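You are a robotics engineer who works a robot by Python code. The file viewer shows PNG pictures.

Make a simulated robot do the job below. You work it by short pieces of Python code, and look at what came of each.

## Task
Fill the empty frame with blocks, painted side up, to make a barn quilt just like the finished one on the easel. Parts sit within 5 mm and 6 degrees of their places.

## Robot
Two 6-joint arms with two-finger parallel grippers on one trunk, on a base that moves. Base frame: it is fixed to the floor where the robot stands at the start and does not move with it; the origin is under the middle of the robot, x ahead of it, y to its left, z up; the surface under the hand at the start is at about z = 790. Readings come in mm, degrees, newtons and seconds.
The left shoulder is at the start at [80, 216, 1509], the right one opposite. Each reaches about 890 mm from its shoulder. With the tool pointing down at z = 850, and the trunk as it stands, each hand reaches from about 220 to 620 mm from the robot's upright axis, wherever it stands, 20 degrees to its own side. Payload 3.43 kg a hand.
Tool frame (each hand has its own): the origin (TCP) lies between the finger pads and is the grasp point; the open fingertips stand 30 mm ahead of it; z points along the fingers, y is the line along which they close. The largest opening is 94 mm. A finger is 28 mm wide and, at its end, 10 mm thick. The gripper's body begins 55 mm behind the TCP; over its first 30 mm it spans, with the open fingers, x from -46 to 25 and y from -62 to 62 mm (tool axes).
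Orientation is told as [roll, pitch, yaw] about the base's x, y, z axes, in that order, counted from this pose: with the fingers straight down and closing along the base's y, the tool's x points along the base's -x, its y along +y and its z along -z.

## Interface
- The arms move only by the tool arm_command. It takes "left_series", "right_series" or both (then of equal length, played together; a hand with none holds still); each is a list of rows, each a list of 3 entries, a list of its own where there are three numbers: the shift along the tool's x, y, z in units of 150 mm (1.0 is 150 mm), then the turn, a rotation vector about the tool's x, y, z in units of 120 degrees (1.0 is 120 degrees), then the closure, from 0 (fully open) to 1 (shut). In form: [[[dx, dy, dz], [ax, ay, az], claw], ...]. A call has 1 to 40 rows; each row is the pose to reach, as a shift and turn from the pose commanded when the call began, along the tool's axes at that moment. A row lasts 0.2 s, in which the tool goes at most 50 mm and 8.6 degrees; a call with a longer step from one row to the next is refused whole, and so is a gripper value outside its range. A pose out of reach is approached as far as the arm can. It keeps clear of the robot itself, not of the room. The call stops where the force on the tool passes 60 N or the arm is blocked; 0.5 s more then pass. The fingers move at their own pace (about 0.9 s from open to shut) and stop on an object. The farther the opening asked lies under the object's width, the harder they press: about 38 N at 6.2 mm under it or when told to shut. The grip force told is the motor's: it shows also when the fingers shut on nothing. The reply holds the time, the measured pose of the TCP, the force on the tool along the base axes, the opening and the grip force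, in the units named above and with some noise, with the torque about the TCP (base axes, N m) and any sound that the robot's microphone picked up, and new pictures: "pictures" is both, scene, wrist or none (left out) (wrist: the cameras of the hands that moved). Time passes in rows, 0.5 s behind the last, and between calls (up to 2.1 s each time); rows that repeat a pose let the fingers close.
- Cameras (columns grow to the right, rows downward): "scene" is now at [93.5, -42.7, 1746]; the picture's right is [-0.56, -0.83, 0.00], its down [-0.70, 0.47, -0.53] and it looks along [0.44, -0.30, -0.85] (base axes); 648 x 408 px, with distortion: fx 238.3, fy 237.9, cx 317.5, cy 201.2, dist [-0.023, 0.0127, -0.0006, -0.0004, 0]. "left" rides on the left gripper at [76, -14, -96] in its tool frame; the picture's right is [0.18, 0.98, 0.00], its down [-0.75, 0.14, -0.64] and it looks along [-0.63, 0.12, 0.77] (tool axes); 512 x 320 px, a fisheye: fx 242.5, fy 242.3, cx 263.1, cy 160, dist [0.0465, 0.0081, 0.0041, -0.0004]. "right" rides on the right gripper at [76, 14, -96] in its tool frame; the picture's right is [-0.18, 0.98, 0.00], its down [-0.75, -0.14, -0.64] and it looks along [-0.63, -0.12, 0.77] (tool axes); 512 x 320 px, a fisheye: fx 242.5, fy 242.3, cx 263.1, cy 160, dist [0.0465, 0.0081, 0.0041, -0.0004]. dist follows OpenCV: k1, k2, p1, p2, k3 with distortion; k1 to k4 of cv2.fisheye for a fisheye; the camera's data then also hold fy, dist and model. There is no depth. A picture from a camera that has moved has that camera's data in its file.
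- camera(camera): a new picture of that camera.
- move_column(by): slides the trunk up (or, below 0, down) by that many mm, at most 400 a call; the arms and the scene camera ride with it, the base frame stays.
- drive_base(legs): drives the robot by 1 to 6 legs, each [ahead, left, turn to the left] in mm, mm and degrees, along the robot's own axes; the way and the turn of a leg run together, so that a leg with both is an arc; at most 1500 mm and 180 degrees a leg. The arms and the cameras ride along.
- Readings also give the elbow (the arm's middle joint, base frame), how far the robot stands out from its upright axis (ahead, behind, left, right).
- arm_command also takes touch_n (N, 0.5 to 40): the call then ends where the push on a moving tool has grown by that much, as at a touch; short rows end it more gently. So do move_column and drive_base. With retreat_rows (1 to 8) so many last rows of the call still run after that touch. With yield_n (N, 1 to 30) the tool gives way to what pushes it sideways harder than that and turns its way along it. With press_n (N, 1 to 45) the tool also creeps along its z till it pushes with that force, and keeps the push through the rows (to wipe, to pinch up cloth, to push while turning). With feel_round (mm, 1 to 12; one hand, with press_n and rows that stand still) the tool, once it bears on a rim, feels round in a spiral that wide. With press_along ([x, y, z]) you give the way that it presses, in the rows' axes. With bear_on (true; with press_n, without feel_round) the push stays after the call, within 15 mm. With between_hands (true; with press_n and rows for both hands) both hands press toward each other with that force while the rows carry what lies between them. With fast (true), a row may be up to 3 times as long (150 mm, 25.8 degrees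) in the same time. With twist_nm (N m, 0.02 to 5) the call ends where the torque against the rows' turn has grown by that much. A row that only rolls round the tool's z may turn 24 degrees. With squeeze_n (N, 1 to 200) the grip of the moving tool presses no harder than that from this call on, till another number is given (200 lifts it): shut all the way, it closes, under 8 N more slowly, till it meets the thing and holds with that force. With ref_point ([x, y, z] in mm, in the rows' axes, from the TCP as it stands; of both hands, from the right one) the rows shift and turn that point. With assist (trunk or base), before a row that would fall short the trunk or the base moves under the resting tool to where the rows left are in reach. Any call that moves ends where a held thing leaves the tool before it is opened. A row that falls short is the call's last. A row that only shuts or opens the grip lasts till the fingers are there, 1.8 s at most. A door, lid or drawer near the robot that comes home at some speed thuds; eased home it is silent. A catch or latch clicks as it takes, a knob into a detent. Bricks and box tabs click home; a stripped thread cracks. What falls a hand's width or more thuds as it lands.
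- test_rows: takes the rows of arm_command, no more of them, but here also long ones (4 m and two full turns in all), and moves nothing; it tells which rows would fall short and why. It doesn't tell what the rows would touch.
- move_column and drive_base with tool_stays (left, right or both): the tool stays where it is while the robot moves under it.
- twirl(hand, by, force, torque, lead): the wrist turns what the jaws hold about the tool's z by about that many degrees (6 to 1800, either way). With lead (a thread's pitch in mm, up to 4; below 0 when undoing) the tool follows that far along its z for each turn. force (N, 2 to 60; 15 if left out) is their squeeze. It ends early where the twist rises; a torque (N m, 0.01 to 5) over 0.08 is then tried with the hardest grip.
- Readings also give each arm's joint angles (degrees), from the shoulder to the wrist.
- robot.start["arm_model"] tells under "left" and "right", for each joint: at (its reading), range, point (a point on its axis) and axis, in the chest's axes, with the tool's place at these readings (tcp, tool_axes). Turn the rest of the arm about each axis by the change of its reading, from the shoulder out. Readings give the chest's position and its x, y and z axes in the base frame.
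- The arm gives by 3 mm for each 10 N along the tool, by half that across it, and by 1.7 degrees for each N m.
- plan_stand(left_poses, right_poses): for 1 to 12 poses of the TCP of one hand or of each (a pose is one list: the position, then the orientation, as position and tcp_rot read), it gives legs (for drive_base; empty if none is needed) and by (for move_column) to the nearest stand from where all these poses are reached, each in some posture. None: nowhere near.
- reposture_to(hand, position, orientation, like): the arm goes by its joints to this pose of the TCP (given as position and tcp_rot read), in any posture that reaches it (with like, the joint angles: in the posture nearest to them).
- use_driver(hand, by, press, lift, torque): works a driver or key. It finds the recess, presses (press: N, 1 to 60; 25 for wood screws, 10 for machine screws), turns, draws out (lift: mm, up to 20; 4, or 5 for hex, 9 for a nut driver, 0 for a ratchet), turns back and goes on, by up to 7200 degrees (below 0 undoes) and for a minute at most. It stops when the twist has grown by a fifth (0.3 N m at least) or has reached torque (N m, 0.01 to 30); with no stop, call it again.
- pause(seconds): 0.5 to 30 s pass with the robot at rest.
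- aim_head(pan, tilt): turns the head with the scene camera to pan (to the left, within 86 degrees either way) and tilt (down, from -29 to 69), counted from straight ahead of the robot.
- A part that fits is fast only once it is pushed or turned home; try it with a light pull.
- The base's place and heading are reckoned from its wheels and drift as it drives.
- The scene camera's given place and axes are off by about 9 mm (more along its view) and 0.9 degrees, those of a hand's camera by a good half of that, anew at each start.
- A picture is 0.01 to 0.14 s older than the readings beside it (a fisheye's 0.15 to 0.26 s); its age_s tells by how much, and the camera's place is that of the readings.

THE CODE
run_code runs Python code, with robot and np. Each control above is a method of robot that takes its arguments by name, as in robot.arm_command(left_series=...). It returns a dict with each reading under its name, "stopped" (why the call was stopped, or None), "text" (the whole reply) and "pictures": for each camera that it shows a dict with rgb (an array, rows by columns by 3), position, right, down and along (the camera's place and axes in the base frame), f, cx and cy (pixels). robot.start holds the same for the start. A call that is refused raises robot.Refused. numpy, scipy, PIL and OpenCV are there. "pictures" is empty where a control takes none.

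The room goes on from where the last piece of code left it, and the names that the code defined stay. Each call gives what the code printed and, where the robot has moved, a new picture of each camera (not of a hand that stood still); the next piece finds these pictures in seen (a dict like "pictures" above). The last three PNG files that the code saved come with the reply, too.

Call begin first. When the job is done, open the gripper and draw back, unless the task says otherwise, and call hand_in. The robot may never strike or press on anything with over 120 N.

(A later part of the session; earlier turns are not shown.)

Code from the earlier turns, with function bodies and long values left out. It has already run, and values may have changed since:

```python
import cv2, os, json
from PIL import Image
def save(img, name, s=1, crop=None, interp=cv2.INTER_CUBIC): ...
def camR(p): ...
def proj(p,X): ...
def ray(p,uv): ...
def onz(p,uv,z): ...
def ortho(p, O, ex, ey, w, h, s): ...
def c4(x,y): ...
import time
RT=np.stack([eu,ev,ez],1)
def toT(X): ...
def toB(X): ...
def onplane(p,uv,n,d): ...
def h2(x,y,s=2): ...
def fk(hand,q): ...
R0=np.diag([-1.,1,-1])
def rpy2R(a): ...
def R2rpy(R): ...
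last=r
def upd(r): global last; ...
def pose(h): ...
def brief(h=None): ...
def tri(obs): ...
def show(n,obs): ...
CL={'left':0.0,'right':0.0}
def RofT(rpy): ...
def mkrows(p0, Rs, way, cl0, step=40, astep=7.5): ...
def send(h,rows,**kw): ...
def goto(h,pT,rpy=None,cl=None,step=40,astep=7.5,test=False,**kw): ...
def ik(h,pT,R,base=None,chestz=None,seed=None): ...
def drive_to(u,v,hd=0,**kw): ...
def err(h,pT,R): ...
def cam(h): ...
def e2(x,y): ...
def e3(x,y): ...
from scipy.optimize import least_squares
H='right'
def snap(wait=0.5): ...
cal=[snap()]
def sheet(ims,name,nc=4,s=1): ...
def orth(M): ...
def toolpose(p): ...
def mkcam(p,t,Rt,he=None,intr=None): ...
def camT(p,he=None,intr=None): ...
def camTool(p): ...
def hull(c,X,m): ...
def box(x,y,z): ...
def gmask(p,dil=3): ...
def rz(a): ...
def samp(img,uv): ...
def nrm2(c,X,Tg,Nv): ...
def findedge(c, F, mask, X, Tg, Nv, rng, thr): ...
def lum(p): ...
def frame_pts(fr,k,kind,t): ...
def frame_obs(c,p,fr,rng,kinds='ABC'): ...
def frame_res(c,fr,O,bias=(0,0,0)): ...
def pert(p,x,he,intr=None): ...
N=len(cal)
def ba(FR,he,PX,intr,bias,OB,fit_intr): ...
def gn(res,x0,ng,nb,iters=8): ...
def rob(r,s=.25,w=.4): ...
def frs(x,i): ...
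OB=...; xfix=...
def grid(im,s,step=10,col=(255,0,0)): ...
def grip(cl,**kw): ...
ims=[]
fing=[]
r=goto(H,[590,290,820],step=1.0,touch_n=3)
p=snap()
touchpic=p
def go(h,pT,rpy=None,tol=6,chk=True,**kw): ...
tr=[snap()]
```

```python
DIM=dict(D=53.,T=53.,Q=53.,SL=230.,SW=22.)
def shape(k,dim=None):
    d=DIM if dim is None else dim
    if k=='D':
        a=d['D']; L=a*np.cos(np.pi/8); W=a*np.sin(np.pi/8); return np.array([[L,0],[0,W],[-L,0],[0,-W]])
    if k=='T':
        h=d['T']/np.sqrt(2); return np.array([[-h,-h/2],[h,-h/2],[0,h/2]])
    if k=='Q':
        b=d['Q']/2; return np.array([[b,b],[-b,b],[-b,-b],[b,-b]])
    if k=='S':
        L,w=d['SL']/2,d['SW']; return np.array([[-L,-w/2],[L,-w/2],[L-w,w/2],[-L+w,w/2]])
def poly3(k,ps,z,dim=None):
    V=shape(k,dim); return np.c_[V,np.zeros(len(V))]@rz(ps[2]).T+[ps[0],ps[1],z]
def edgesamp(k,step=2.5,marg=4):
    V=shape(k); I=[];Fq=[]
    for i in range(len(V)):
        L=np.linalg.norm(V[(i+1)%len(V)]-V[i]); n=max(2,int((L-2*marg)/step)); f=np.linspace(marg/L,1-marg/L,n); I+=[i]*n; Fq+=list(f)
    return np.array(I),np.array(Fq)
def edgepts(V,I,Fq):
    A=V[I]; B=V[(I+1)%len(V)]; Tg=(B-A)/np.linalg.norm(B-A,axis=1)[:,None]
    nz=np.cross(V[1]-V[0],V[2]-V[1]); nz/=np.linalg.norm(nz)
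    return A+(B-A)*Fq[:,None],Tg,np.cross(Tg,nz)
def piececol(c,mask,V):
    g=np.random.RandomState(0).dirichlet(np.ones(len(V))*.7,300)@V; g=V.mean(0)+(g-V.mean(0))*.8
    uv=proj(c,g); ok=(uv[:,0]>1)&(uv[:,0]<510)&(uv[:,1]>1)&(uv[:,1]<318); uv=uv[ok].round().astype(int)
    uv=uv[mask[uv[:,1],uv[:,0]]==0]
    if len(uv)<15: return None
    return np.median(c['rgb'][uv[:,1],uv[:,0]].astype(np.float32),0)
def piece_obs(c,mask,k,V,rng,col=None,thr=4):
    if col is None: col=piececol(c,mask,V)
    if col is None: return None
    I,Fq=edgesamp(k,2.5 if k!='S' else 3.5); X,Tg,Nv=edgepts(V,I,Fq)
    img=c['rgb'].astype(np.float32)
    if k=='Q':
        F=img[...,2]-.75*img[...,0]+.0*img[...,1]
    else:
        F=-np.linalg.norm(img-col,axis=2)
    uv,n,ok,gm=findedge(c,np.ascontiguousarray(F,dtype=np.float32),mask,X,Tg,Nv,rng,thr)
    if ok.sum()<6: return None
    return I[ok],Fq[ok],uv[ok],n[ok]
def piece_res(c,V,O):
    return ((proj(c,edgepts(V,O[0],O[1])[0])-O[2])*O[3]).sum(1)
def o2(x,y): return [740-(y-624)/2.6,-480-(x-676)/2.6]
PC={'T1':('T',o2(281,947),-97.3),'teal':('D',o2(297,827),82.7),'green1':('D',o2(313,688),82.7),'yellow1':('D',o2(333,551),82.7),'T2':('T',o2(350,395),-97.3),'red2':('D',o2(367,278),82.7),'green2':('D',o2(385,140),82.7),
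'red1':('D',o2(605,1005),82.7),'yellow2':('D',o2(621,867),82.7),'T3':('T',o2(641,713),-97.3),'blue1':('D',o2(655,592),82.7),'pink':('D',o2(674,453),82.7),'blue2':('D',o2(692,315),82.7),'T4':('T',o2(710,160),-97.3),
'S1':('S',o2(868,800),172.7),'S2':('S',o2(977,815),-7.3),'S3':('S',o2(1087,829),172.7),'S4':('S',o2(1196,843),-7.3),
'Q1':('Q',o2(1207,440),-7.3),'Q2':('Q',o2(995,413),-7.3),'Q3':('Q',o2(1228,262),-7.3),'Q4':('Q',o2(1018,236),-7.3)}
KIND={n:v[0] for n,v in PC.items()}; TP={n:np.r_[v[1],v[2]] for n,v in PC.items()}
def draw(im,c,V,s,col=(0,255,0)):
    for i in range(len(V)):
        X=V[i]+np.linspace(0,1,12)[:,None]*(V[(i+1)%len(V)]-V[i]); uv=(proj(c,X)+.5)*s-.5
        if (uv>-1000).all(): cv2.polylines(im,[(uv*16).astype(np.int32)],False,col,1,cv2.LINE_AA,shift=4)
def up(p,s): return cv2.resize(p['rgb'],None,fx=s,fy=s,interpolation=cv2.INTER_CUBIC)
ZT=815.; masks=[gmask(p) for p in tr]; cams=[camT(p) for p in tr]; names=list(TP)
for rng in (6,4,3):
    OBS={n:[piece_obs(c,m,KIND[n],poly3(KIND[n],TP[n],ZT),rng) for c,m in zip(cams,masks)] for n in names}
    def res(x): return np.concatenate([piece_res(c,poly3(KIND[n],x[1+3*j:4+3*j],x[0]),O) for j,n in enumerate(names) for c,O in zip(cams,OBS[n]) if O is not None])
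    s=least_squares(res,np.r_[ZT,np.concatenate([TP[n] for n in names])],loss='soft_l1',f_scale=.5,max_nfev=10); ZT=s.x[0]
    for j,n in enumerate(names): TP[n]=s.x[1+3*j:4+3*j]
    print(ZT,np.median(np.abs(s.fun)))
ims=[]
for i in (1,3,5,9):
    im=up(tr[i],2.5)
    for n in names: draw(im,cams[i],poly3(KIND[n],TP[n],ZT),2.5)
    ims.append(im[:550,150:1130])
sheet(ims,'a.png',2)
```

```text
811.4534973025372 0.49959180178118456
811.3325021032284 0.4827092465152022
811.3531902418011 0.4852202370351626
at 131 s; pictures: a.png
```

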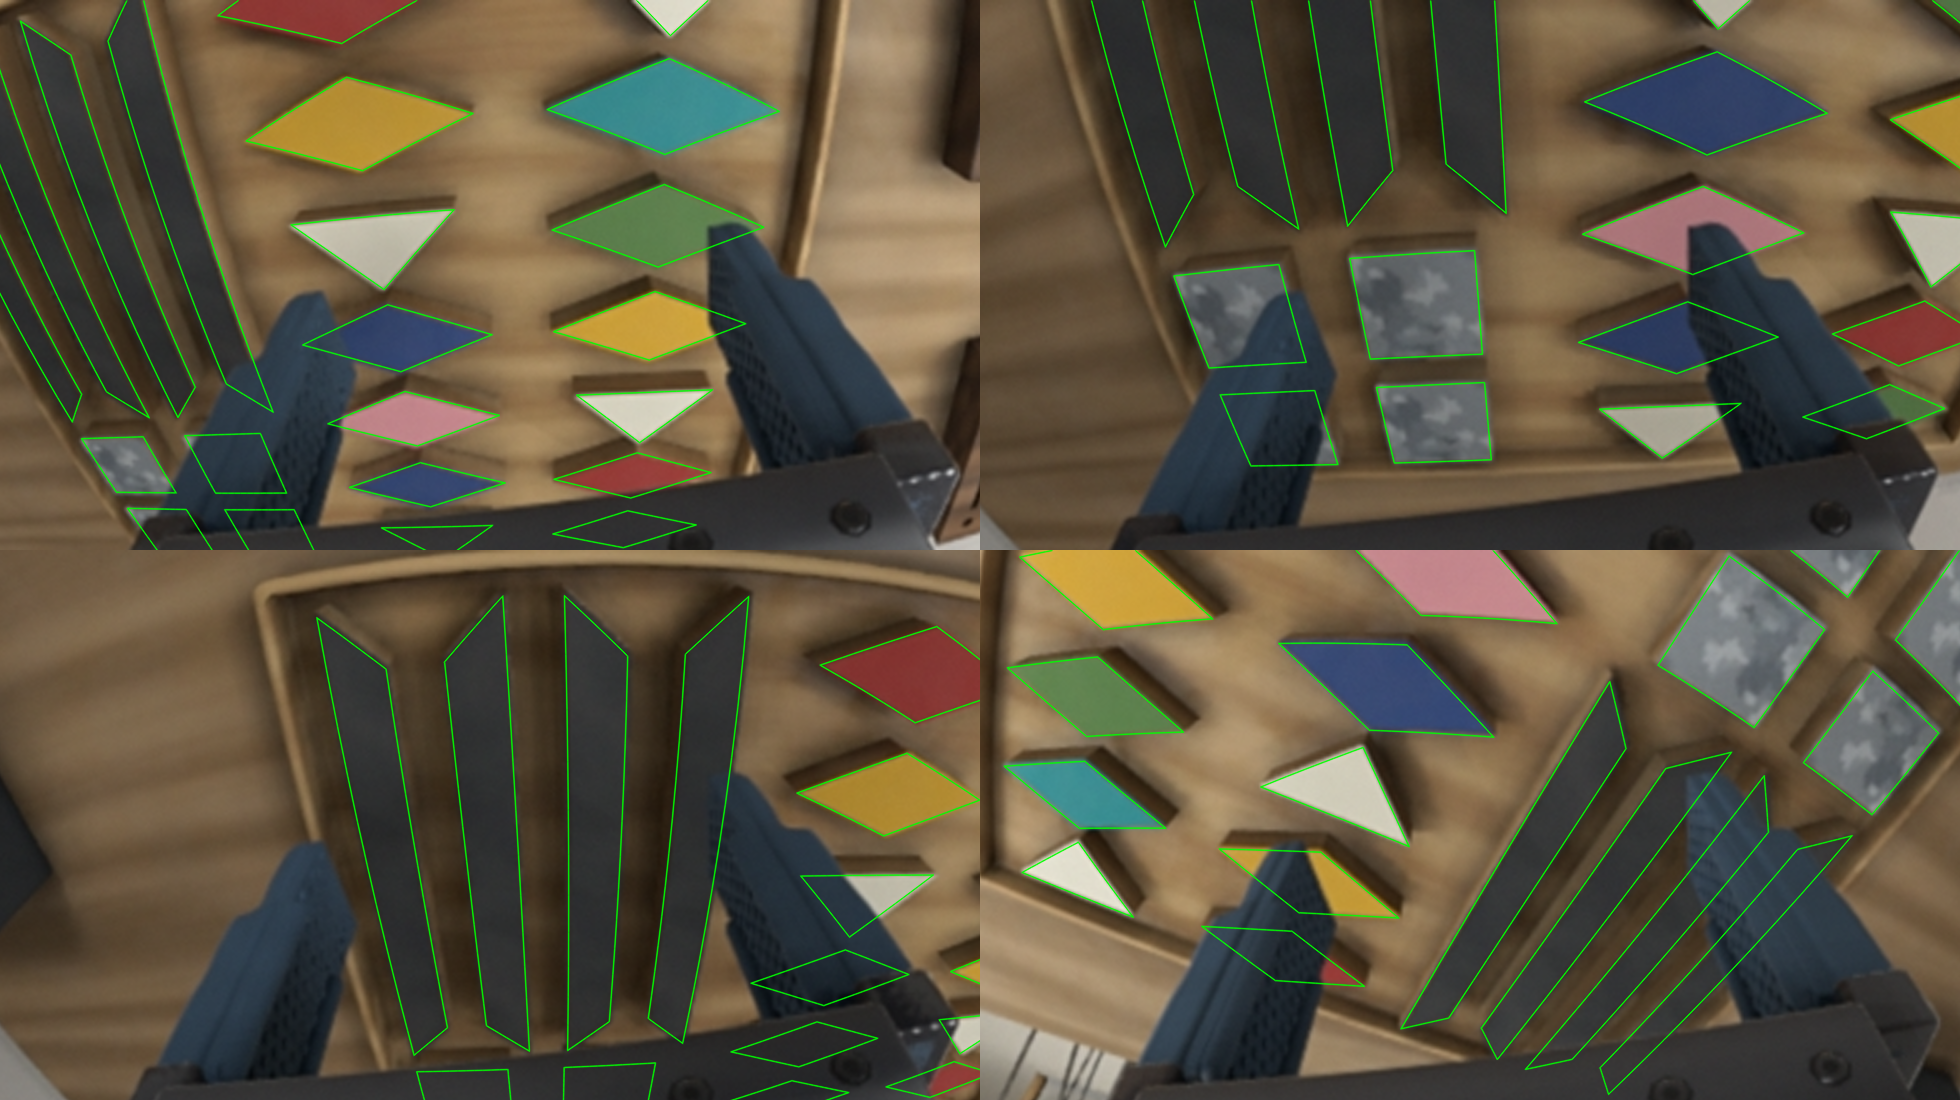

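```python
NT=len(tr); NP=len(names); keys=['D','T','Q','SL','SW']; kz='DTQS'
NG=22+5+4+4+3*NP
def unp(x):
    return dict(zip(keys,x[22:27])),dict(zip(kz,x[27:31])),dict(zip(kz,x[31:35])),{n:x[35+3*j:38+3*j] for j,n in enumerate(names)},x[NG:].reshape(-1,6)
x=np.r_[xfix[:22],[DIM[k] for k in keys],[ZT]*4,np.zeros(4),np.concatenate([TP[n] for n in names]),xfix[22:],np.zeros(6*NT)]
t0=time.time()
for it,(rng,fi) in enumerate([(2.5,0),(2,0),(2,1)]):
    dim,zz,bb,tp,px=unp(x); DIM.update(dim)
    cs=[pert(p,px[N+i],x[7:13],x[13:16]) for i,p in enumerate(tr)]
    OBS={n:[piece_obs(c,m,KIND[n],poly3(KIND[n],tp[n],zz[KIND[n]]),rng) for c,m in zip(cs,masks)] for n in names}
    def res(x):
        dim,zz,bb,tp,px=unp(x); o=[]
        for i,(p,O) in enumerate(zip(cal,OB)):
            d=px[i]; o.append(np.r_[rob(frame_res(pert(p,d,x[7:13],x[13:16]),frs(x,i),O,x[16:19])),d[:3]/.6,d[3:]/.07])
        Vs={n:poly3(KIND[n],tp[n],zz[KIND[n]],dim) for n in names}
        for i,p in enumerate(tr):
            d=px[N+i]; c=pert(p,d,x[7:13],x[13:16])
            o.append(np.r_[rob(np.concatenate([piece_res(c,Vs[n],OBS[n][i])+bb[KIND[n]] for n in names if OBS[n][i] is not None])),d[:3]/.6,d[3:]/.07])
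        o.append(np.r_[x[10:12]/3,(x[12]+3)/1.,(x[13:16]-[1,0,0])/(np.array([.01,2,2]) if fi else 1e-5),x[16:19]/.2,x[31:35]/.2]); return o
    x,sd,cost=gn(res,x,NG,6,4)
    print(x[:7].round(2),x[19:22].round(2),np.degrees(x[7:10]).round(2),x[10:13].round(2),x[13:16].round(4),x[16:19].round(2),cost.round())
    print('  dims',x[22:27].round(2),'z',x[27:31].round(2),'bias',x[31:35].round(2),round(time.time()-t0))
    if it==1: xA=x.copy()
print(sd[:35].round(2)); xB=x.copy()
print(unp(xA)[4][N:].round(2))
for n in names: print(n,unp(xA)[3][n].round(1),end='; ')
```

```text
[648.26 256.21   0.35 237.23  16.13 799.49 808.75] [584.4  286.43  -0.71] [-0.08 -0.22 -0.2 ] [ 0.85 -1.66 -3.33] [ 1. -0. -0.] [ 0.02 -0.01  0.08] 1329.0
  dims [ 53.44  53.51  53.97 232.73  22.41] z [811.77 811.81 811.85 812.12] bias [0.22 0.25 0.3  0.12] 25
[648.26 256.21   0.35 237.23  16.13 799.49 808.75] [584.4  286.43  -0.71] [-0.08 -0.22 -0.2 ] [ 0.84 -1.67 -3.33] [ 1. -0. -0.] [ 0.02 -0.01  0.08] 1348.0
  dims [ 53.45  53.44  53.99 232.69  22.39] z [811.77 811.81 811.85 812.13] bias [0.21 0.27 0.29 0.14] 51
[648.25 256.19   0.35 237.2   16.14 799.3  808.55] [584.44 286.41  -0.71] [-0.06 -0.25 -0.21] [ 1.25 -1.62 -3.49] [ 1.0023 -0.162  -0.1146] [-0.01  0.02  0.12] 1338.0
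  dims [ 53.48  53.4   53.96 232.62  22.37] z [811.56 811.61 811.7  811.94] bias [0.2  0.27 0.27 0.14] 79
[0.18 0.18 0.1  0.58 0.11 1.02 1.01 0.   0.   0.   0.3  0.28 0.85 0.   0.43 0.31 0.1  0.11 0.11 0.33 0.33 0.1  0.22 0.38 0.28 0.56 0.15 0.97 0.98 0.99 0.98 0.06 0.08
 0.09 0.05]
[[ 0.15 -0.32  1.47  0.02 -0.11  0.1 ]
 [-0.22  0.63 -0.56 -0.   -0.01 -0.03]
 [ 0.56  0.28  0.75 -0.03 -0.01 -0.01]
 [ 0.01 -0.28  0.37 -0.03  0.02  0.01]
 [-0.41  0.49  0.19 -0.08  0.04  0.06]
 [ 0.29 -0.59 -1.04 -0.03 -0.01 -0.04]
 [ 0.21 -0.29 -0.43 -0.01  0.   -0.02]
 [-0.03  0.3  -0.75  0.01 -0.03  0.05]
 [-0.13  0.14  0.16 -0.   -0.13 -0.07]
 [-0.41 -0.36 -0.16  0.07 -0.08 -0.06]]
T1 [ 615.8 -326.8  -97. ]; teal [ 663.  -332.7   82.9]; green1 [ 716.7 -339.1   82.7]; yellow1 [ 770.3 -345.9   83. ]; T2 [ 830.3 -353.5  -97.1]; red2 [ 877.8 -360.3   82.9]; green2 [ 931.4 -367.3   82.1]; red1 [ 593.7 -452.8   82.7]; yellow2 [ 647.3 -459.7   82.9]; T3 [ 707.2 -467.4  -97.1]; blue1 [ 754.5 -473.4   82.6]; pink [ 808.1 -480.    82.9]; blue2 [ 862.  -487.1   82.8]; T4 [ 921.8 -494.2  -97.2]; S1 [ 672.7 -554.7  172.9]; S2 [ 667.8 -597.4   -7.1]; S3 [ 662.5 -640.1  172.8]; S4 [ 656.9 -682.9   -7. ]; Q1 [ 814.7 -687.7   -7.1]; Q2 [ 825.1 -603.2   -7.1]; Q3 [ 884.1 -696.5   -7.2]; Q4 [ 894.6 -611.9   -7.1];
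at 131 s; pictures: none, as the robot has not moved
```

```python
HE=xA[7:13].copy(); FR=np.r_[xA[19:22],xA[3:7]]; FBIAS=xA[16:19].copy()
dim,zz,PB,tp,_=unp(xA); DIM.update(dim); TP={n:tp[n].copy() for n in names}; ZT=811.85
CMD=None
def look(wait=.5,reset=True):
    global CMD
    p=snap(wait); t,R=toolpose(p); p['t']=toT(t); p['R']=RT.T@R
    p['cmd']=CMD
    if reset or CMD is None: CMD=(p['t'].copy(),p['R'].copy())
    return p
def yawof(R): return R2rpy(R)[2]
def mv(t,yaw=None,cl=None,step=40,astep=7.5,R=None,chk=True,**kw):
    global CMD
    t=np.array(t,float)
    if R is None: R=CMD[1] if yaw is None else rpy2R([0,0,yaw])
    if chk:
        q,e,pts=ik(H,t,RT@R)
        if e>1.0: raise RuntimeError(f'not reachable {t} {q} {e}')
        if pts[0][0]>330 and pts[0][2]<885: raise RuntimeError(f'elbow low {pts}')
    way=[]; c=CL[H] if cl is None else cl
    y0,y1=yawof(CMD[1]),yawof(R)
    if abs(y1-y0)>170: way.append(((CMD[0]+t)/2,rpy2R([0,0,(y0+y1)/2]),c))
    way.append((t,R,c))
    rows=mkrows(CMD[0],CMD[1],way,c,step,astep); assert len(rows)<=40,len(rows)
    r=send(H,rows,**kw); CMD=(t,R)
    if 'out of reach' in r['text'] : print(r['text']); look(); raise RuntimeError('short')
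    for ln in r['text'].split('\n'):
        if any(w in ln for w in ('sound','heard','thud','click','left the')): print('NOTE',ln)
    if r['stopped']: look()
    return r
def tray_fit(p,ns,rngs=(5,2.5),prior=(5,5,2,1)):
    # rigid shift of the listed pieces as seen in p: returns du,dv,dtheta,dz about their mean
    c=camT(p); m=gmask(p); c0=np.mean([TP[n][:2] for n in ns],0); x=np.zeros(4)
    def mvd(ps,x): return np.r_[rz(x[2])[:2,:2]@(ps[:2]-c0)+c0+x[:2],ps[2]+x[2]]
    for rng in rngs:
        O={n:piece_obs(c,m,KIND[n],poly3(KIND[n],mvd(TP[n],x),ZT+x[3]),rng) for n in ns}; O={n:o for n,o in O.items() if o is not None}
        f=lambda x:np.r_[np.concatenate([piece_res(c,poly3(KIND[n],mvd(TP[n],x),ZT+x[3]),o)+PB[KIND[n]] for n,o in O.items()]),x/np.array(prior)*.3]
        s=least_squares(f,x,loss='soft_l1',f_scale=.3); x=s.x
    return x,(lambda ps:mvd(ps,x)),np.median(np.abs(s.fun)),len(s.fun)
look(); mv([680,-560,900],0)
for d in [(0,0,0),(0,0,0),(0,0,0),(.5,0,0),(1,0,0),(0,0,0),(0,.5,0),(0,1,0),(0,0,0),(0,0,-20),(0,0,-35),(0,0,0),(30,30,30),(0,0,0)]:
    mv(np.array([680,-560,900])+d); p=look(reset=False)
    x,_,med,n=tray_fit(p,names)
    vis=p['t']-np.r_[x[:2],x[3]]
    print(d,'read-cmd',(p['t']-CMD[0]).round(2),R2rpy(p['R']).round(2),'vis-cmd',(vis-CMD[0]).round(2),round(yawof(p['R'])-x[2],2),round(med,2),n)
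```

```text
(0, 0, 0) read-cmd [ 0.14  0.33 -1.15] [ 0.16 -0.07 -0.23] vis-cmd [-0.41 -0.31 -0.89] -0.1 0.14 737
(0, 0, 0) read-cmd [ 0.15  0.34 -1.14] [ 0.16 -0.07 -0.23] vis-cmd [-0.34 -0.33 -0.88] -0.12 0.13 741
(0, 0, 0) read-cmd [ 0.15  0.33 -1.14] [ 0.16 -0.07 -0.23] vis-cmd [-0.34 -0.31 -0.88] -0.11 0.13 738
(0.5, 0, 0) read-cmd [-0.92 -0.37 -0.55] [ 0.06 -0.05 -0.22] vis-cmd [ 0.32 -0.08 -1.04] -0.16 0.15 745
(1, 0, 0) read-cmd [0.13 0.31 0.19] [ 0.06 -0.08 -0.16] vis-cmd [-0.05 -0.11 -0.31] -0.17 0.15 748
(0, 0, 0) read-cmd [-0.63 -0.11  1.11] [ 0.   -0.09 -0.11] vis-cmd [ 0.2  -0.06 -0.47] -0.17 0.17 744
(0, 0.5, 0) read-cmd [-0.18  0.65  0.45] [ 0.04 -0.12 -0.22] vis-cmd [-0.8   0.71  0.24] -0.16 0.15 744
(0, 1, 0) read-cmd [0.01 0.22 0.15] [ 0.04 -0.12 -0.22] vis-cmd [-0.67  0.2  -0.07] -0.17 0.15 744
(0, 0, 0) read-cmd [0.01 1.23 0.15] [ 0.04 -0.12 -0.22] vis-cmd [-0.69  1.22 -0.13] -0.16 0.15 742
(0, 0, -20) read-cmd [-0.84 -0.13 -0.15] [ 0.11 -0.05 -0.13] vis-cmd [-0.41  0.06  0.09] -0.18 0.17 641
(0, 0, -35) read-cmd [-0.43  0.11  0.2 ] [ 0.14 -0.1  -0.17] vis-cmd [-0.42  0.21 -0.22] -0.17 0.18 598
(0, 0, 0) read-cmd [-0.73 -0.05  0.25] [ 0.03 -0.19 -0.18] vis-cmd [-0.48  0.26 -0.  ] -0.16 0.15 745
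(30, 30, 30) read-cmd [-0.82  0.33 -1.96] [ 0.17 -0.14 -0.16] vis-cmd [-0.35 -0.3  -0.67] -0.12 0.12 871
(0, 0, 0) read-cmd [-1.03  0.21  1.35] [ 0.07 -0.05 -0.17] vis-cmd [-0.22 -0.56  0.68] -0.14 0.13 747
at 150 s; pictures: scene, right
```

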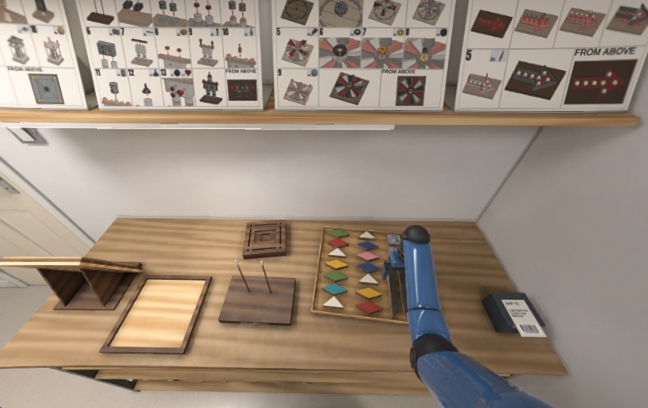

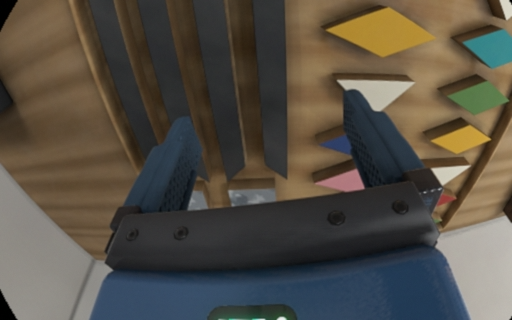

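```python
c=camT(touchpic); x=np.zeros(4)
for rng in (4,2):
    O=frame_obs(c,touchpic,FR+np.r_[x[:3],0,0,x[3],x[3]],rng)
    s=least_squares(lambda x:np.r_[frame_res(c,FR+np.r_[x[:3],0,0,x[3],x[3]],O,FBIAS),x*.1],x,loss='soft_l1',f_scale=.3); x=s.x
print(x.round(2),len(s.fun),np.median(np.abs(s.fun)),'tip',c['t'][2]-FR[5]-x[3])
# block thickness: show the side of the near triangle rectified in its own plane
ims=[]
for i,n in ((1,'T2'),(6,'T3'),(2,'T2'),(3,'Q2')):
    c=pert(tr[i],unp(xA)[4][N+i],HE); V=poly3(KIND[n],TP[n],ZT); a,b=(V[0],V[1]) if n[0]=='T' else (V[1],V[2])
    e=(b-a)/np.linalg.norm(b-a); ims.append(grid(ortho(c,(a+b)/2-[0,0,10],e,[0,0,-1],90,40,8),8,5))
sheet(ims,'a.png',2)
def wrap(a,per=360): return (a+per/2)%per-per/2
def clof(w): return float(np.clip(1-w/94.2,0,1))
mv([TP['S1'][0],TP['S1'][1],905],-7,cl=clof(34)); p=look(reset=False)
print(tray_fit(p,['S1','S2','S3','yellow2','T3','blue1'])[0])
im=up(p,3)
for n in names: draw(im,camT(p),poly3(KIND[n],TP[n],ZT),3)
Image.fromarray(im).save('b.png')
```

```text
[-2.07  0.56 -0.12 -0.33] 236 0.19085812042089167 tip 31.6348798514671
[ 0.02114672  0.16043879 -0.06069157 -0.13565732]
at 152 s; pictures: scene, right, a.png, b.png
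```

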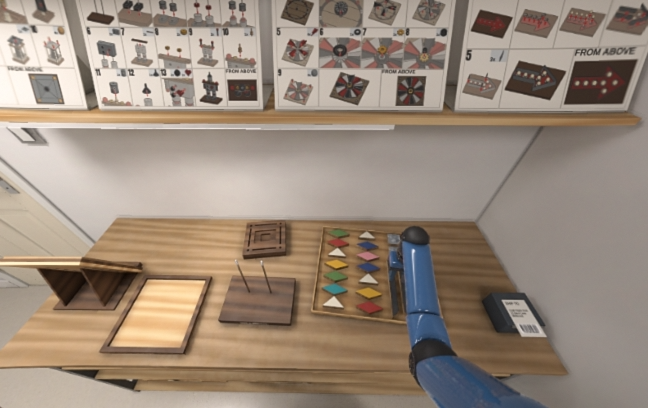

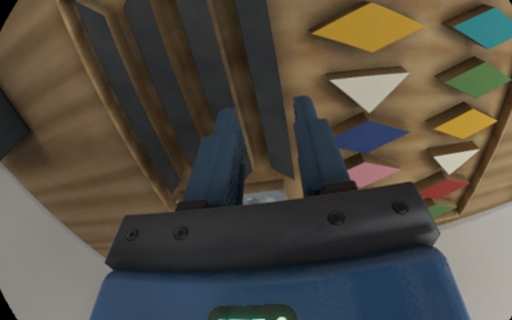

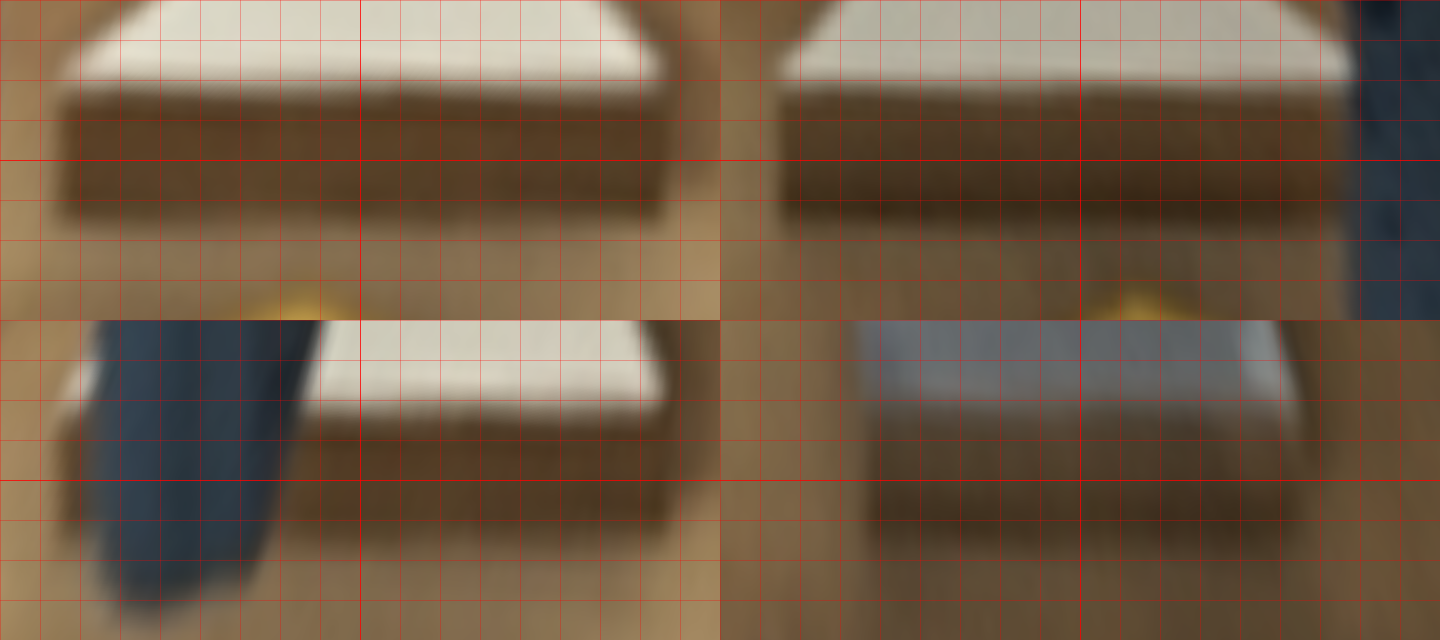

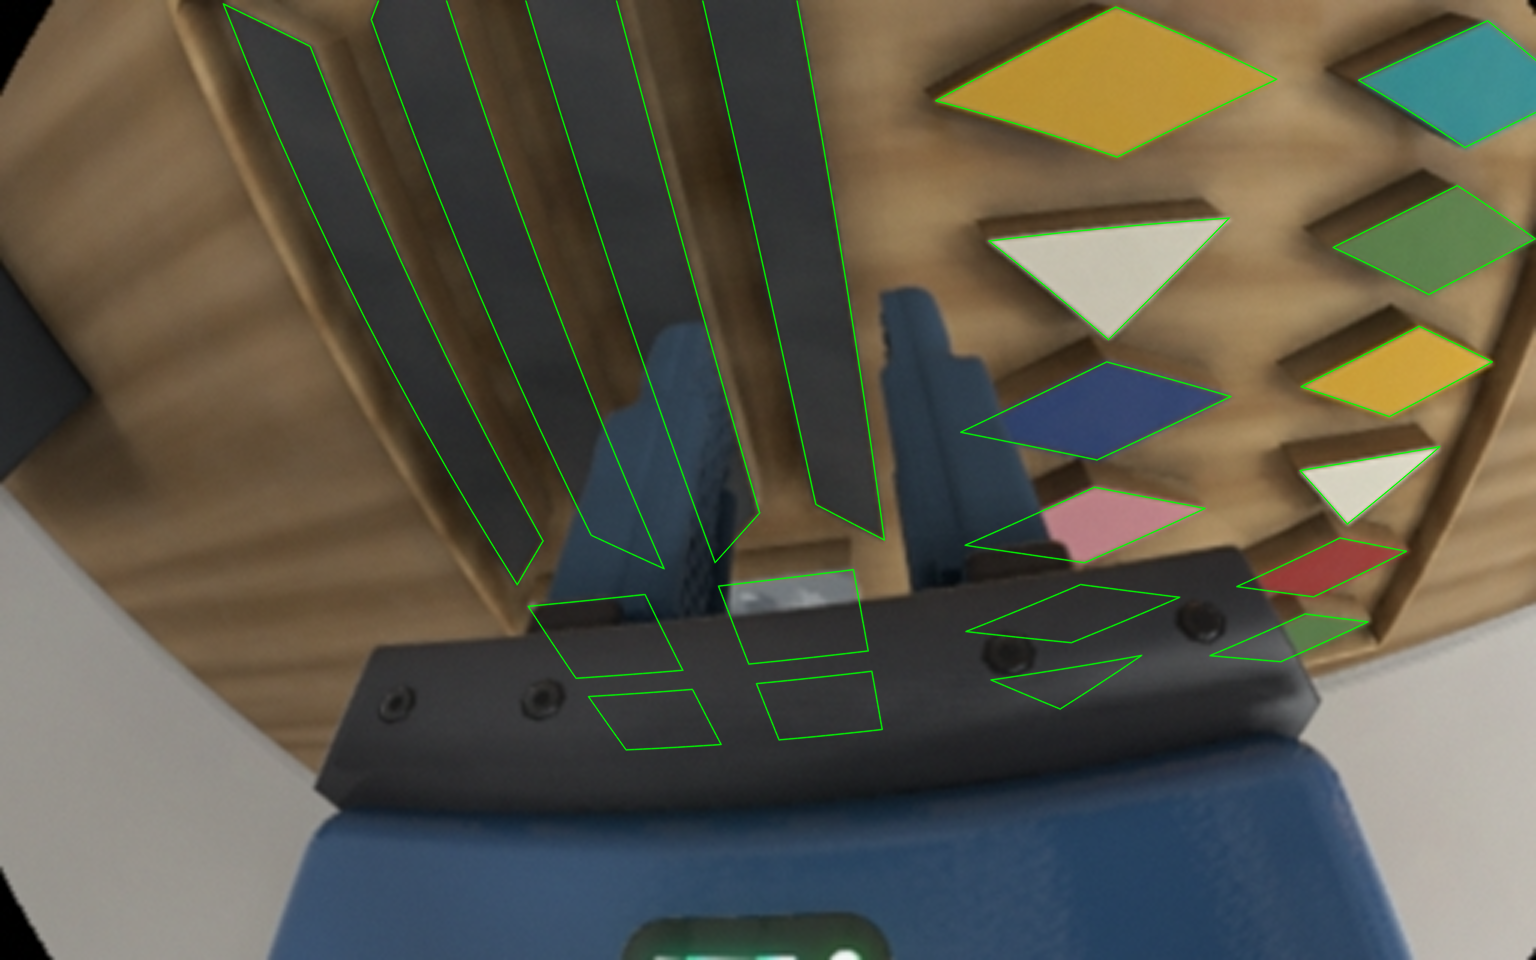

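```python
TIP=31.4; THK=18.
def camT(p,he=None,intr=None):
    if 't' in p: return mkcam(p,p['t'],p['R'],he,intr)
    t,Rt=toolpose(p); return mkcam(p,toT(t),RT.T@Rt,he,intr)
def look(wait=.5,reset=False):
    global CMD
    p=snap(wait); t,R=toolpose(p); t=toT(t); R=RT.T@R; p['tread']=t
    if reset or np.linalg.norm(t-CMD[0])>4:
        if not reset: print('resync',(t-CMD[0]).round(1))
        CMD=(t.copy(),orth(R+RT.T@p['Rt']))
    else: CMD=(CMD[0],orth(.7*CMD[1]+.3*R))
    p['t']=CMD[0]+.35*(t-CMD[0]); p['R']=orth(.5*R+.5*CMD[1])
    return p
def mv(t,yaw=None,cl=None,step=40,astep=7.5,R=None,chk=True,**kw):
    global CMD
    t=np.array(t,float)
    if R is None: R=rpy2R([0,0,yawof(CMD[1]) if yaw is None else yaw])
    if chk:
        q,e,pts=ik(H,t,RT@R)
        if e>1.0:
            sd=np.array(last[H+'_joint angles']); sd[6]=-sd[0]-yawof(R); q,e,pts=ik(H,t,RT@R,seed=sd)
        if e>1.0: raise RuntimeError(f'not reachable {t} {q} {e}')
        if pts[0][0]>330 and pts[0][2]<885: raise RuntimeError(f'elbow low {pts}')
    way=[]; c=CL[H] if cl is None else cl
    y0,y1=yawof(CMD[1]),yawof(R)
    if abs(y1-y0)>150: way.append(((CMD[0]+t)/2,rpy2R([0,0,(y0+y1)/2]),c))
    way.append((t,R,c))
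    rows=mkrows(CMD[0],CMD[1],way,c,step,astep); assert len(rows)<=40,len(rows)
    r=send(H,rows,**kw); CMD=(t,R); notes(r)
    if 'out of reach' in r['text'] : print(r['text']); look(reset=True); raise RuntimeError('short')
    if r['stopped']: look(reset=True)
    return r
def notes(r):
    for ln in r['text'].split('\n'):
        if any(w in ln for w in ('sound','heard','thud','click','left the','microphone')): print('NOTE',ln)
def tray_update(p,ns=None,rngs=(5,2.5),prior=(5,5,2,1),gain=1.,zgain=.5):
    global ZT
    ns=[n for n in (ns or TP) if n in TP]
    x,f,med,cnt=tray_fit(p,ns,rngs,prior)
    for n in TP: TP[n]=TP[n]+gain*(f(TP[n])-TP[n])
    ZT+=zgain*x[3]
    print(' tray shift',x.round(2),'med',round(med,2),cnt); return x,med,cnt
def fit_one(c,m,k,ps,z,rngs=(3,2),prior=(2,2,2,.5),col=None,flip=False):
    x=np.zeros(4); V=lambda x:poly3(k,ps+x[:3],z+x[3])
    for rng in rngs:
        O=piece_obs(c,m,k,V(x),rng,col)
        if O is None: return ps,z,9,0,None
        s=least_squares(lambda x:np.r_[piece_res(c,V(x),O)+PB[k],x/np.array(prior)*.6],x,loss='soft_l1',f_scale=.3); x=s.x
    return ps+x[:3],z+x[3],float(np.median(np.abs(s.fun[:-4]))),len(O[0]),O
def camH(p):  # hand frame: origin TCP, x forward (-tool x), y left, z up
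    return mkcam(p,np.zeros(3),R0)
def toH(p,ps):
    y=yawof(p['R']); return np.r_[rz(-y)[:2,:2]@(ps[:2]-p['t'][:2]),wrap(ps[2]-y)]
HELD=None
def held_fit(p,prior=(1.5,1.5,2,.4),keep=True):
    k=KIND[HELD['n']]; ps,z,med,cnt,O=fit_one(camH(p),gmask(p,2),k,HELD['ps'],HELD['z'],prior=prior)
    print(' held',ps.round(2),'z',round(z,2),'med',round(med,2),cnt,'open',p['open'])
    if keep and cnt: HELD['ps']=ps; HELD['z']=z
    return ps,z,med,cnt
def nearest(n,k=6): return sorted(TP,key=lambda m:np.linalg.norm(TP[m][:2]-TP[n][:2]))[:k]
WID={'S':22.4,'Q':54.,'D':37.8,'T':37.8}
def approach(n,dyaw,off=0.,extra=10):
    # dyaw: tool yaw minus the piece's angle; off: TCP ahead of the piece's middle
    k=KIND[n]
    def tg():
        y=wrap(TP[n][2]+dyaw); return TP[n][:2]+rz(y)[:2,0]*off,y
    xy,y=tg(); mv([*xy,ZT+TIP+50],y,cl=clof(WID[k]+extra)); p=look(); tray_update(p,nearest(n,7))
    ps,z,med,cnt,_=fit_one(camT(p),gmask(p),k,TP[n],ZT,prior=(1,1,1,.1)); print(' own',(ps-TP[n]).round(2),round(med,2),cnt); TP[n]=ps
    xy,y=tg(); mv([*xy,ZT+TIP+4],y,step=25); p=look(); tray_update(p,nearest(n,5),rngs=(3,2),prior=(1,1,.5,.7),gain=.5)
    return p,tg()
def grasp(n,xy,y,depth=6.,sq=15):
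    global HELD
    k=KIND[n]
    r=mv([*xy,ZT+TIP-depth],y,step=4,touch_n=4)
    if r['stopped']: raise RuntimeError('touched on the way down')
    p0=look(); ps,z,med,cnt,_=fit_one(camT(p0),gmask(p0,2),k,TP[n],ZT,prior=(.7,.7,1,.5))
    HELD=dict(n=n,ps=toH(p0,ps),z=z-p0['t'][2]); print(' before',HELD['ps'].round(2),round(HELD['z'],2),round(med,2),cnt)
    r=grip(1.,squeeze_n=sq); notes(r); p1=look(.8); print(' grip',last[H+'_opening'],last[H+'_gripper_force'],last[H+'_mean force'])
    HELD['ps'][1]*=.3
    mv(CMD[0]+[0,0,30],step=10); p2=look(); held_fit(p2); HELD['from']=TP.pop(n); print(' F',last[H+'_mean force'])
    return p2
def showH(p,name,s=3):
    im=up(p,s); draw(im,camH(p),poly3(KIND[HELD['n']],HELD['ps'],HELD['z']),s); Image.fromarray(im[:int(230*s)]).save(name)
look(reset=True)
p,(xy,y)=approach('S2',0); print(xy,y,toH(p,TP['S2']))
im=up(p,3)
for n in TP: draw(im,camT(p),poly3(KIND[n],TP[n],ZT),3)
Image.fromarray(im).save('b.png')
```

```text
tray shift [0.34 0.51 0.16 1.34] med 0.16 501
 own [ 0.2   0.04 -0.04] 0.17 102
 tray shift [ 0.18 -0.12  0.1   0.73] med 0.2 312
[ 668.55452989 -596.9903948 ] -6.914468122844568 [ 0.16044449 -0.16435481  0.2787177 ]
at 155 s; pictures: scene, right, b.png
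```

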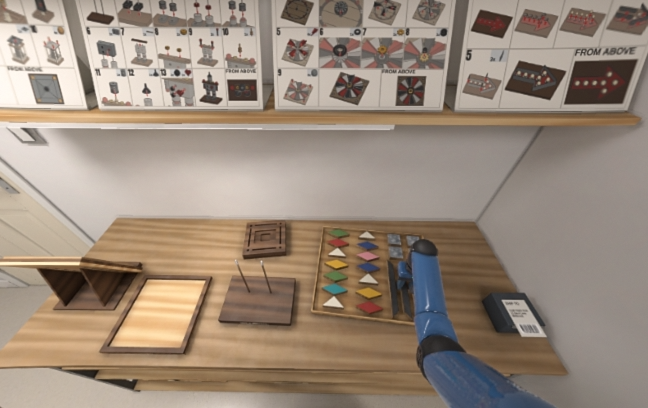

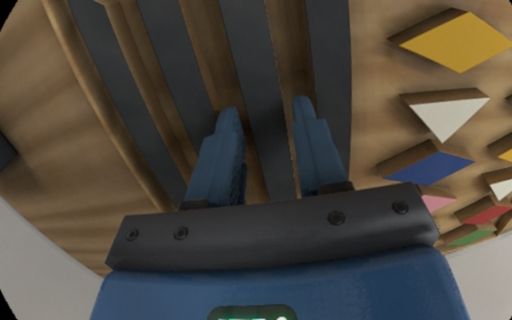

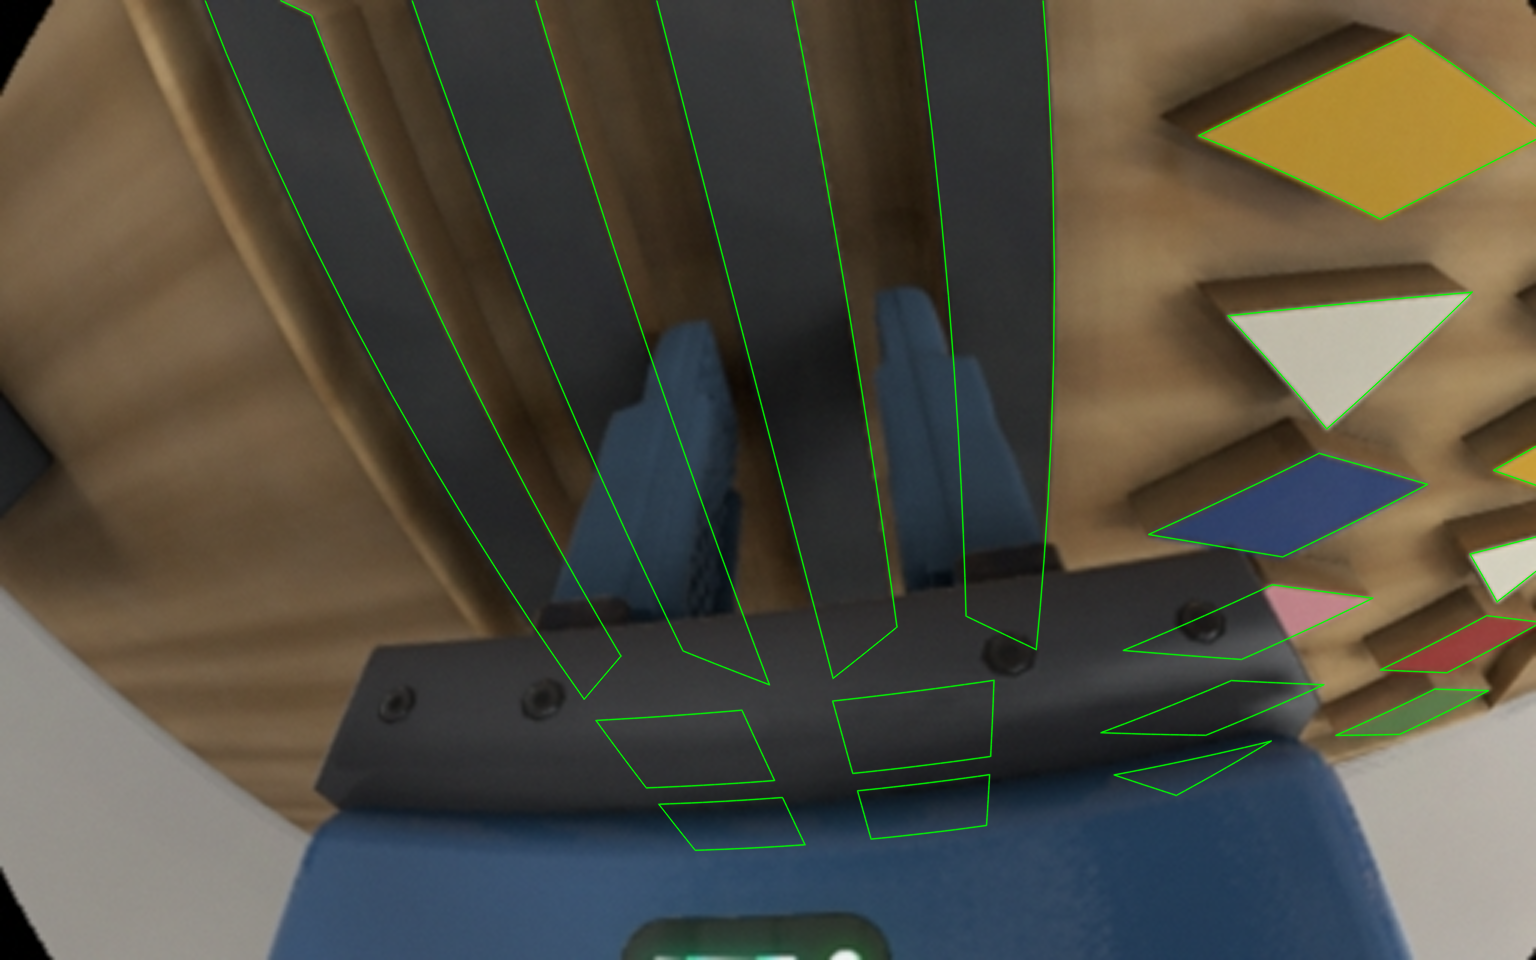

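```python
def grasp(n,xy,y,depth=6.,sq=15):
    global HELD
    k=KIND[n]
    r=mv([*xy,ZT+TIP-depth],y,step=4,touch_n=4)
    if r['stopped']: raise RuntimeError('touched on the way down')
    p0=look()
    if k=='S': tray_update(p0,nearest(n,9),rngs=(3,2),prior=(1,1,.5,.7),zgain=1)
    ps,z,med,cnt,_=fit_one(camT(p0),gmask(p0,2),k,TP[n],ZT,prior=(.7,.7,1,.5 if k!='S' else .1))
    HELD=dict(n=n,ps=toH(p0,ps),z=z-p0['t'][2]); print(' before',HELD['ps'].round(2),round(HELD['z'],2),round(med,2),cnt)
    r=grip(1.,squeeze_n=sq); notes(r); p1=look(.8); print(' grip',last[H+'_opening'],last[H+'_gripper_force'],last[H+'_mean force'])
    HELD['ps'][1]*=.3; HELD['from']=TP.pop(n)
    mv(CMD[0]+[0,0,30],step=10); p2=look(); held_fit(p2,prior=(1.5,1.5,2,.4 if k!='S' else .1)); print(' F',last[H+'_mean force'])
    return p2
p=grasp('S2',xy,y,6.,18); showH(p,'a.png')
```

```text
tray shift [-0.73 -0.33 -0.08 -0.11] med 0.19 412
 before [-0.86 -0.54 -0.05] -25.41 0.27 75
 grip 22.4 16.8 [-0.58, -0.11, 0.65]
 held [-0.87 -0.55 -0.38] z -25.38 med 0.43 41 open 22.4
 F [0.08, 0.38, -0.46]
at 160 s; pictures: scene, right, a.png
```

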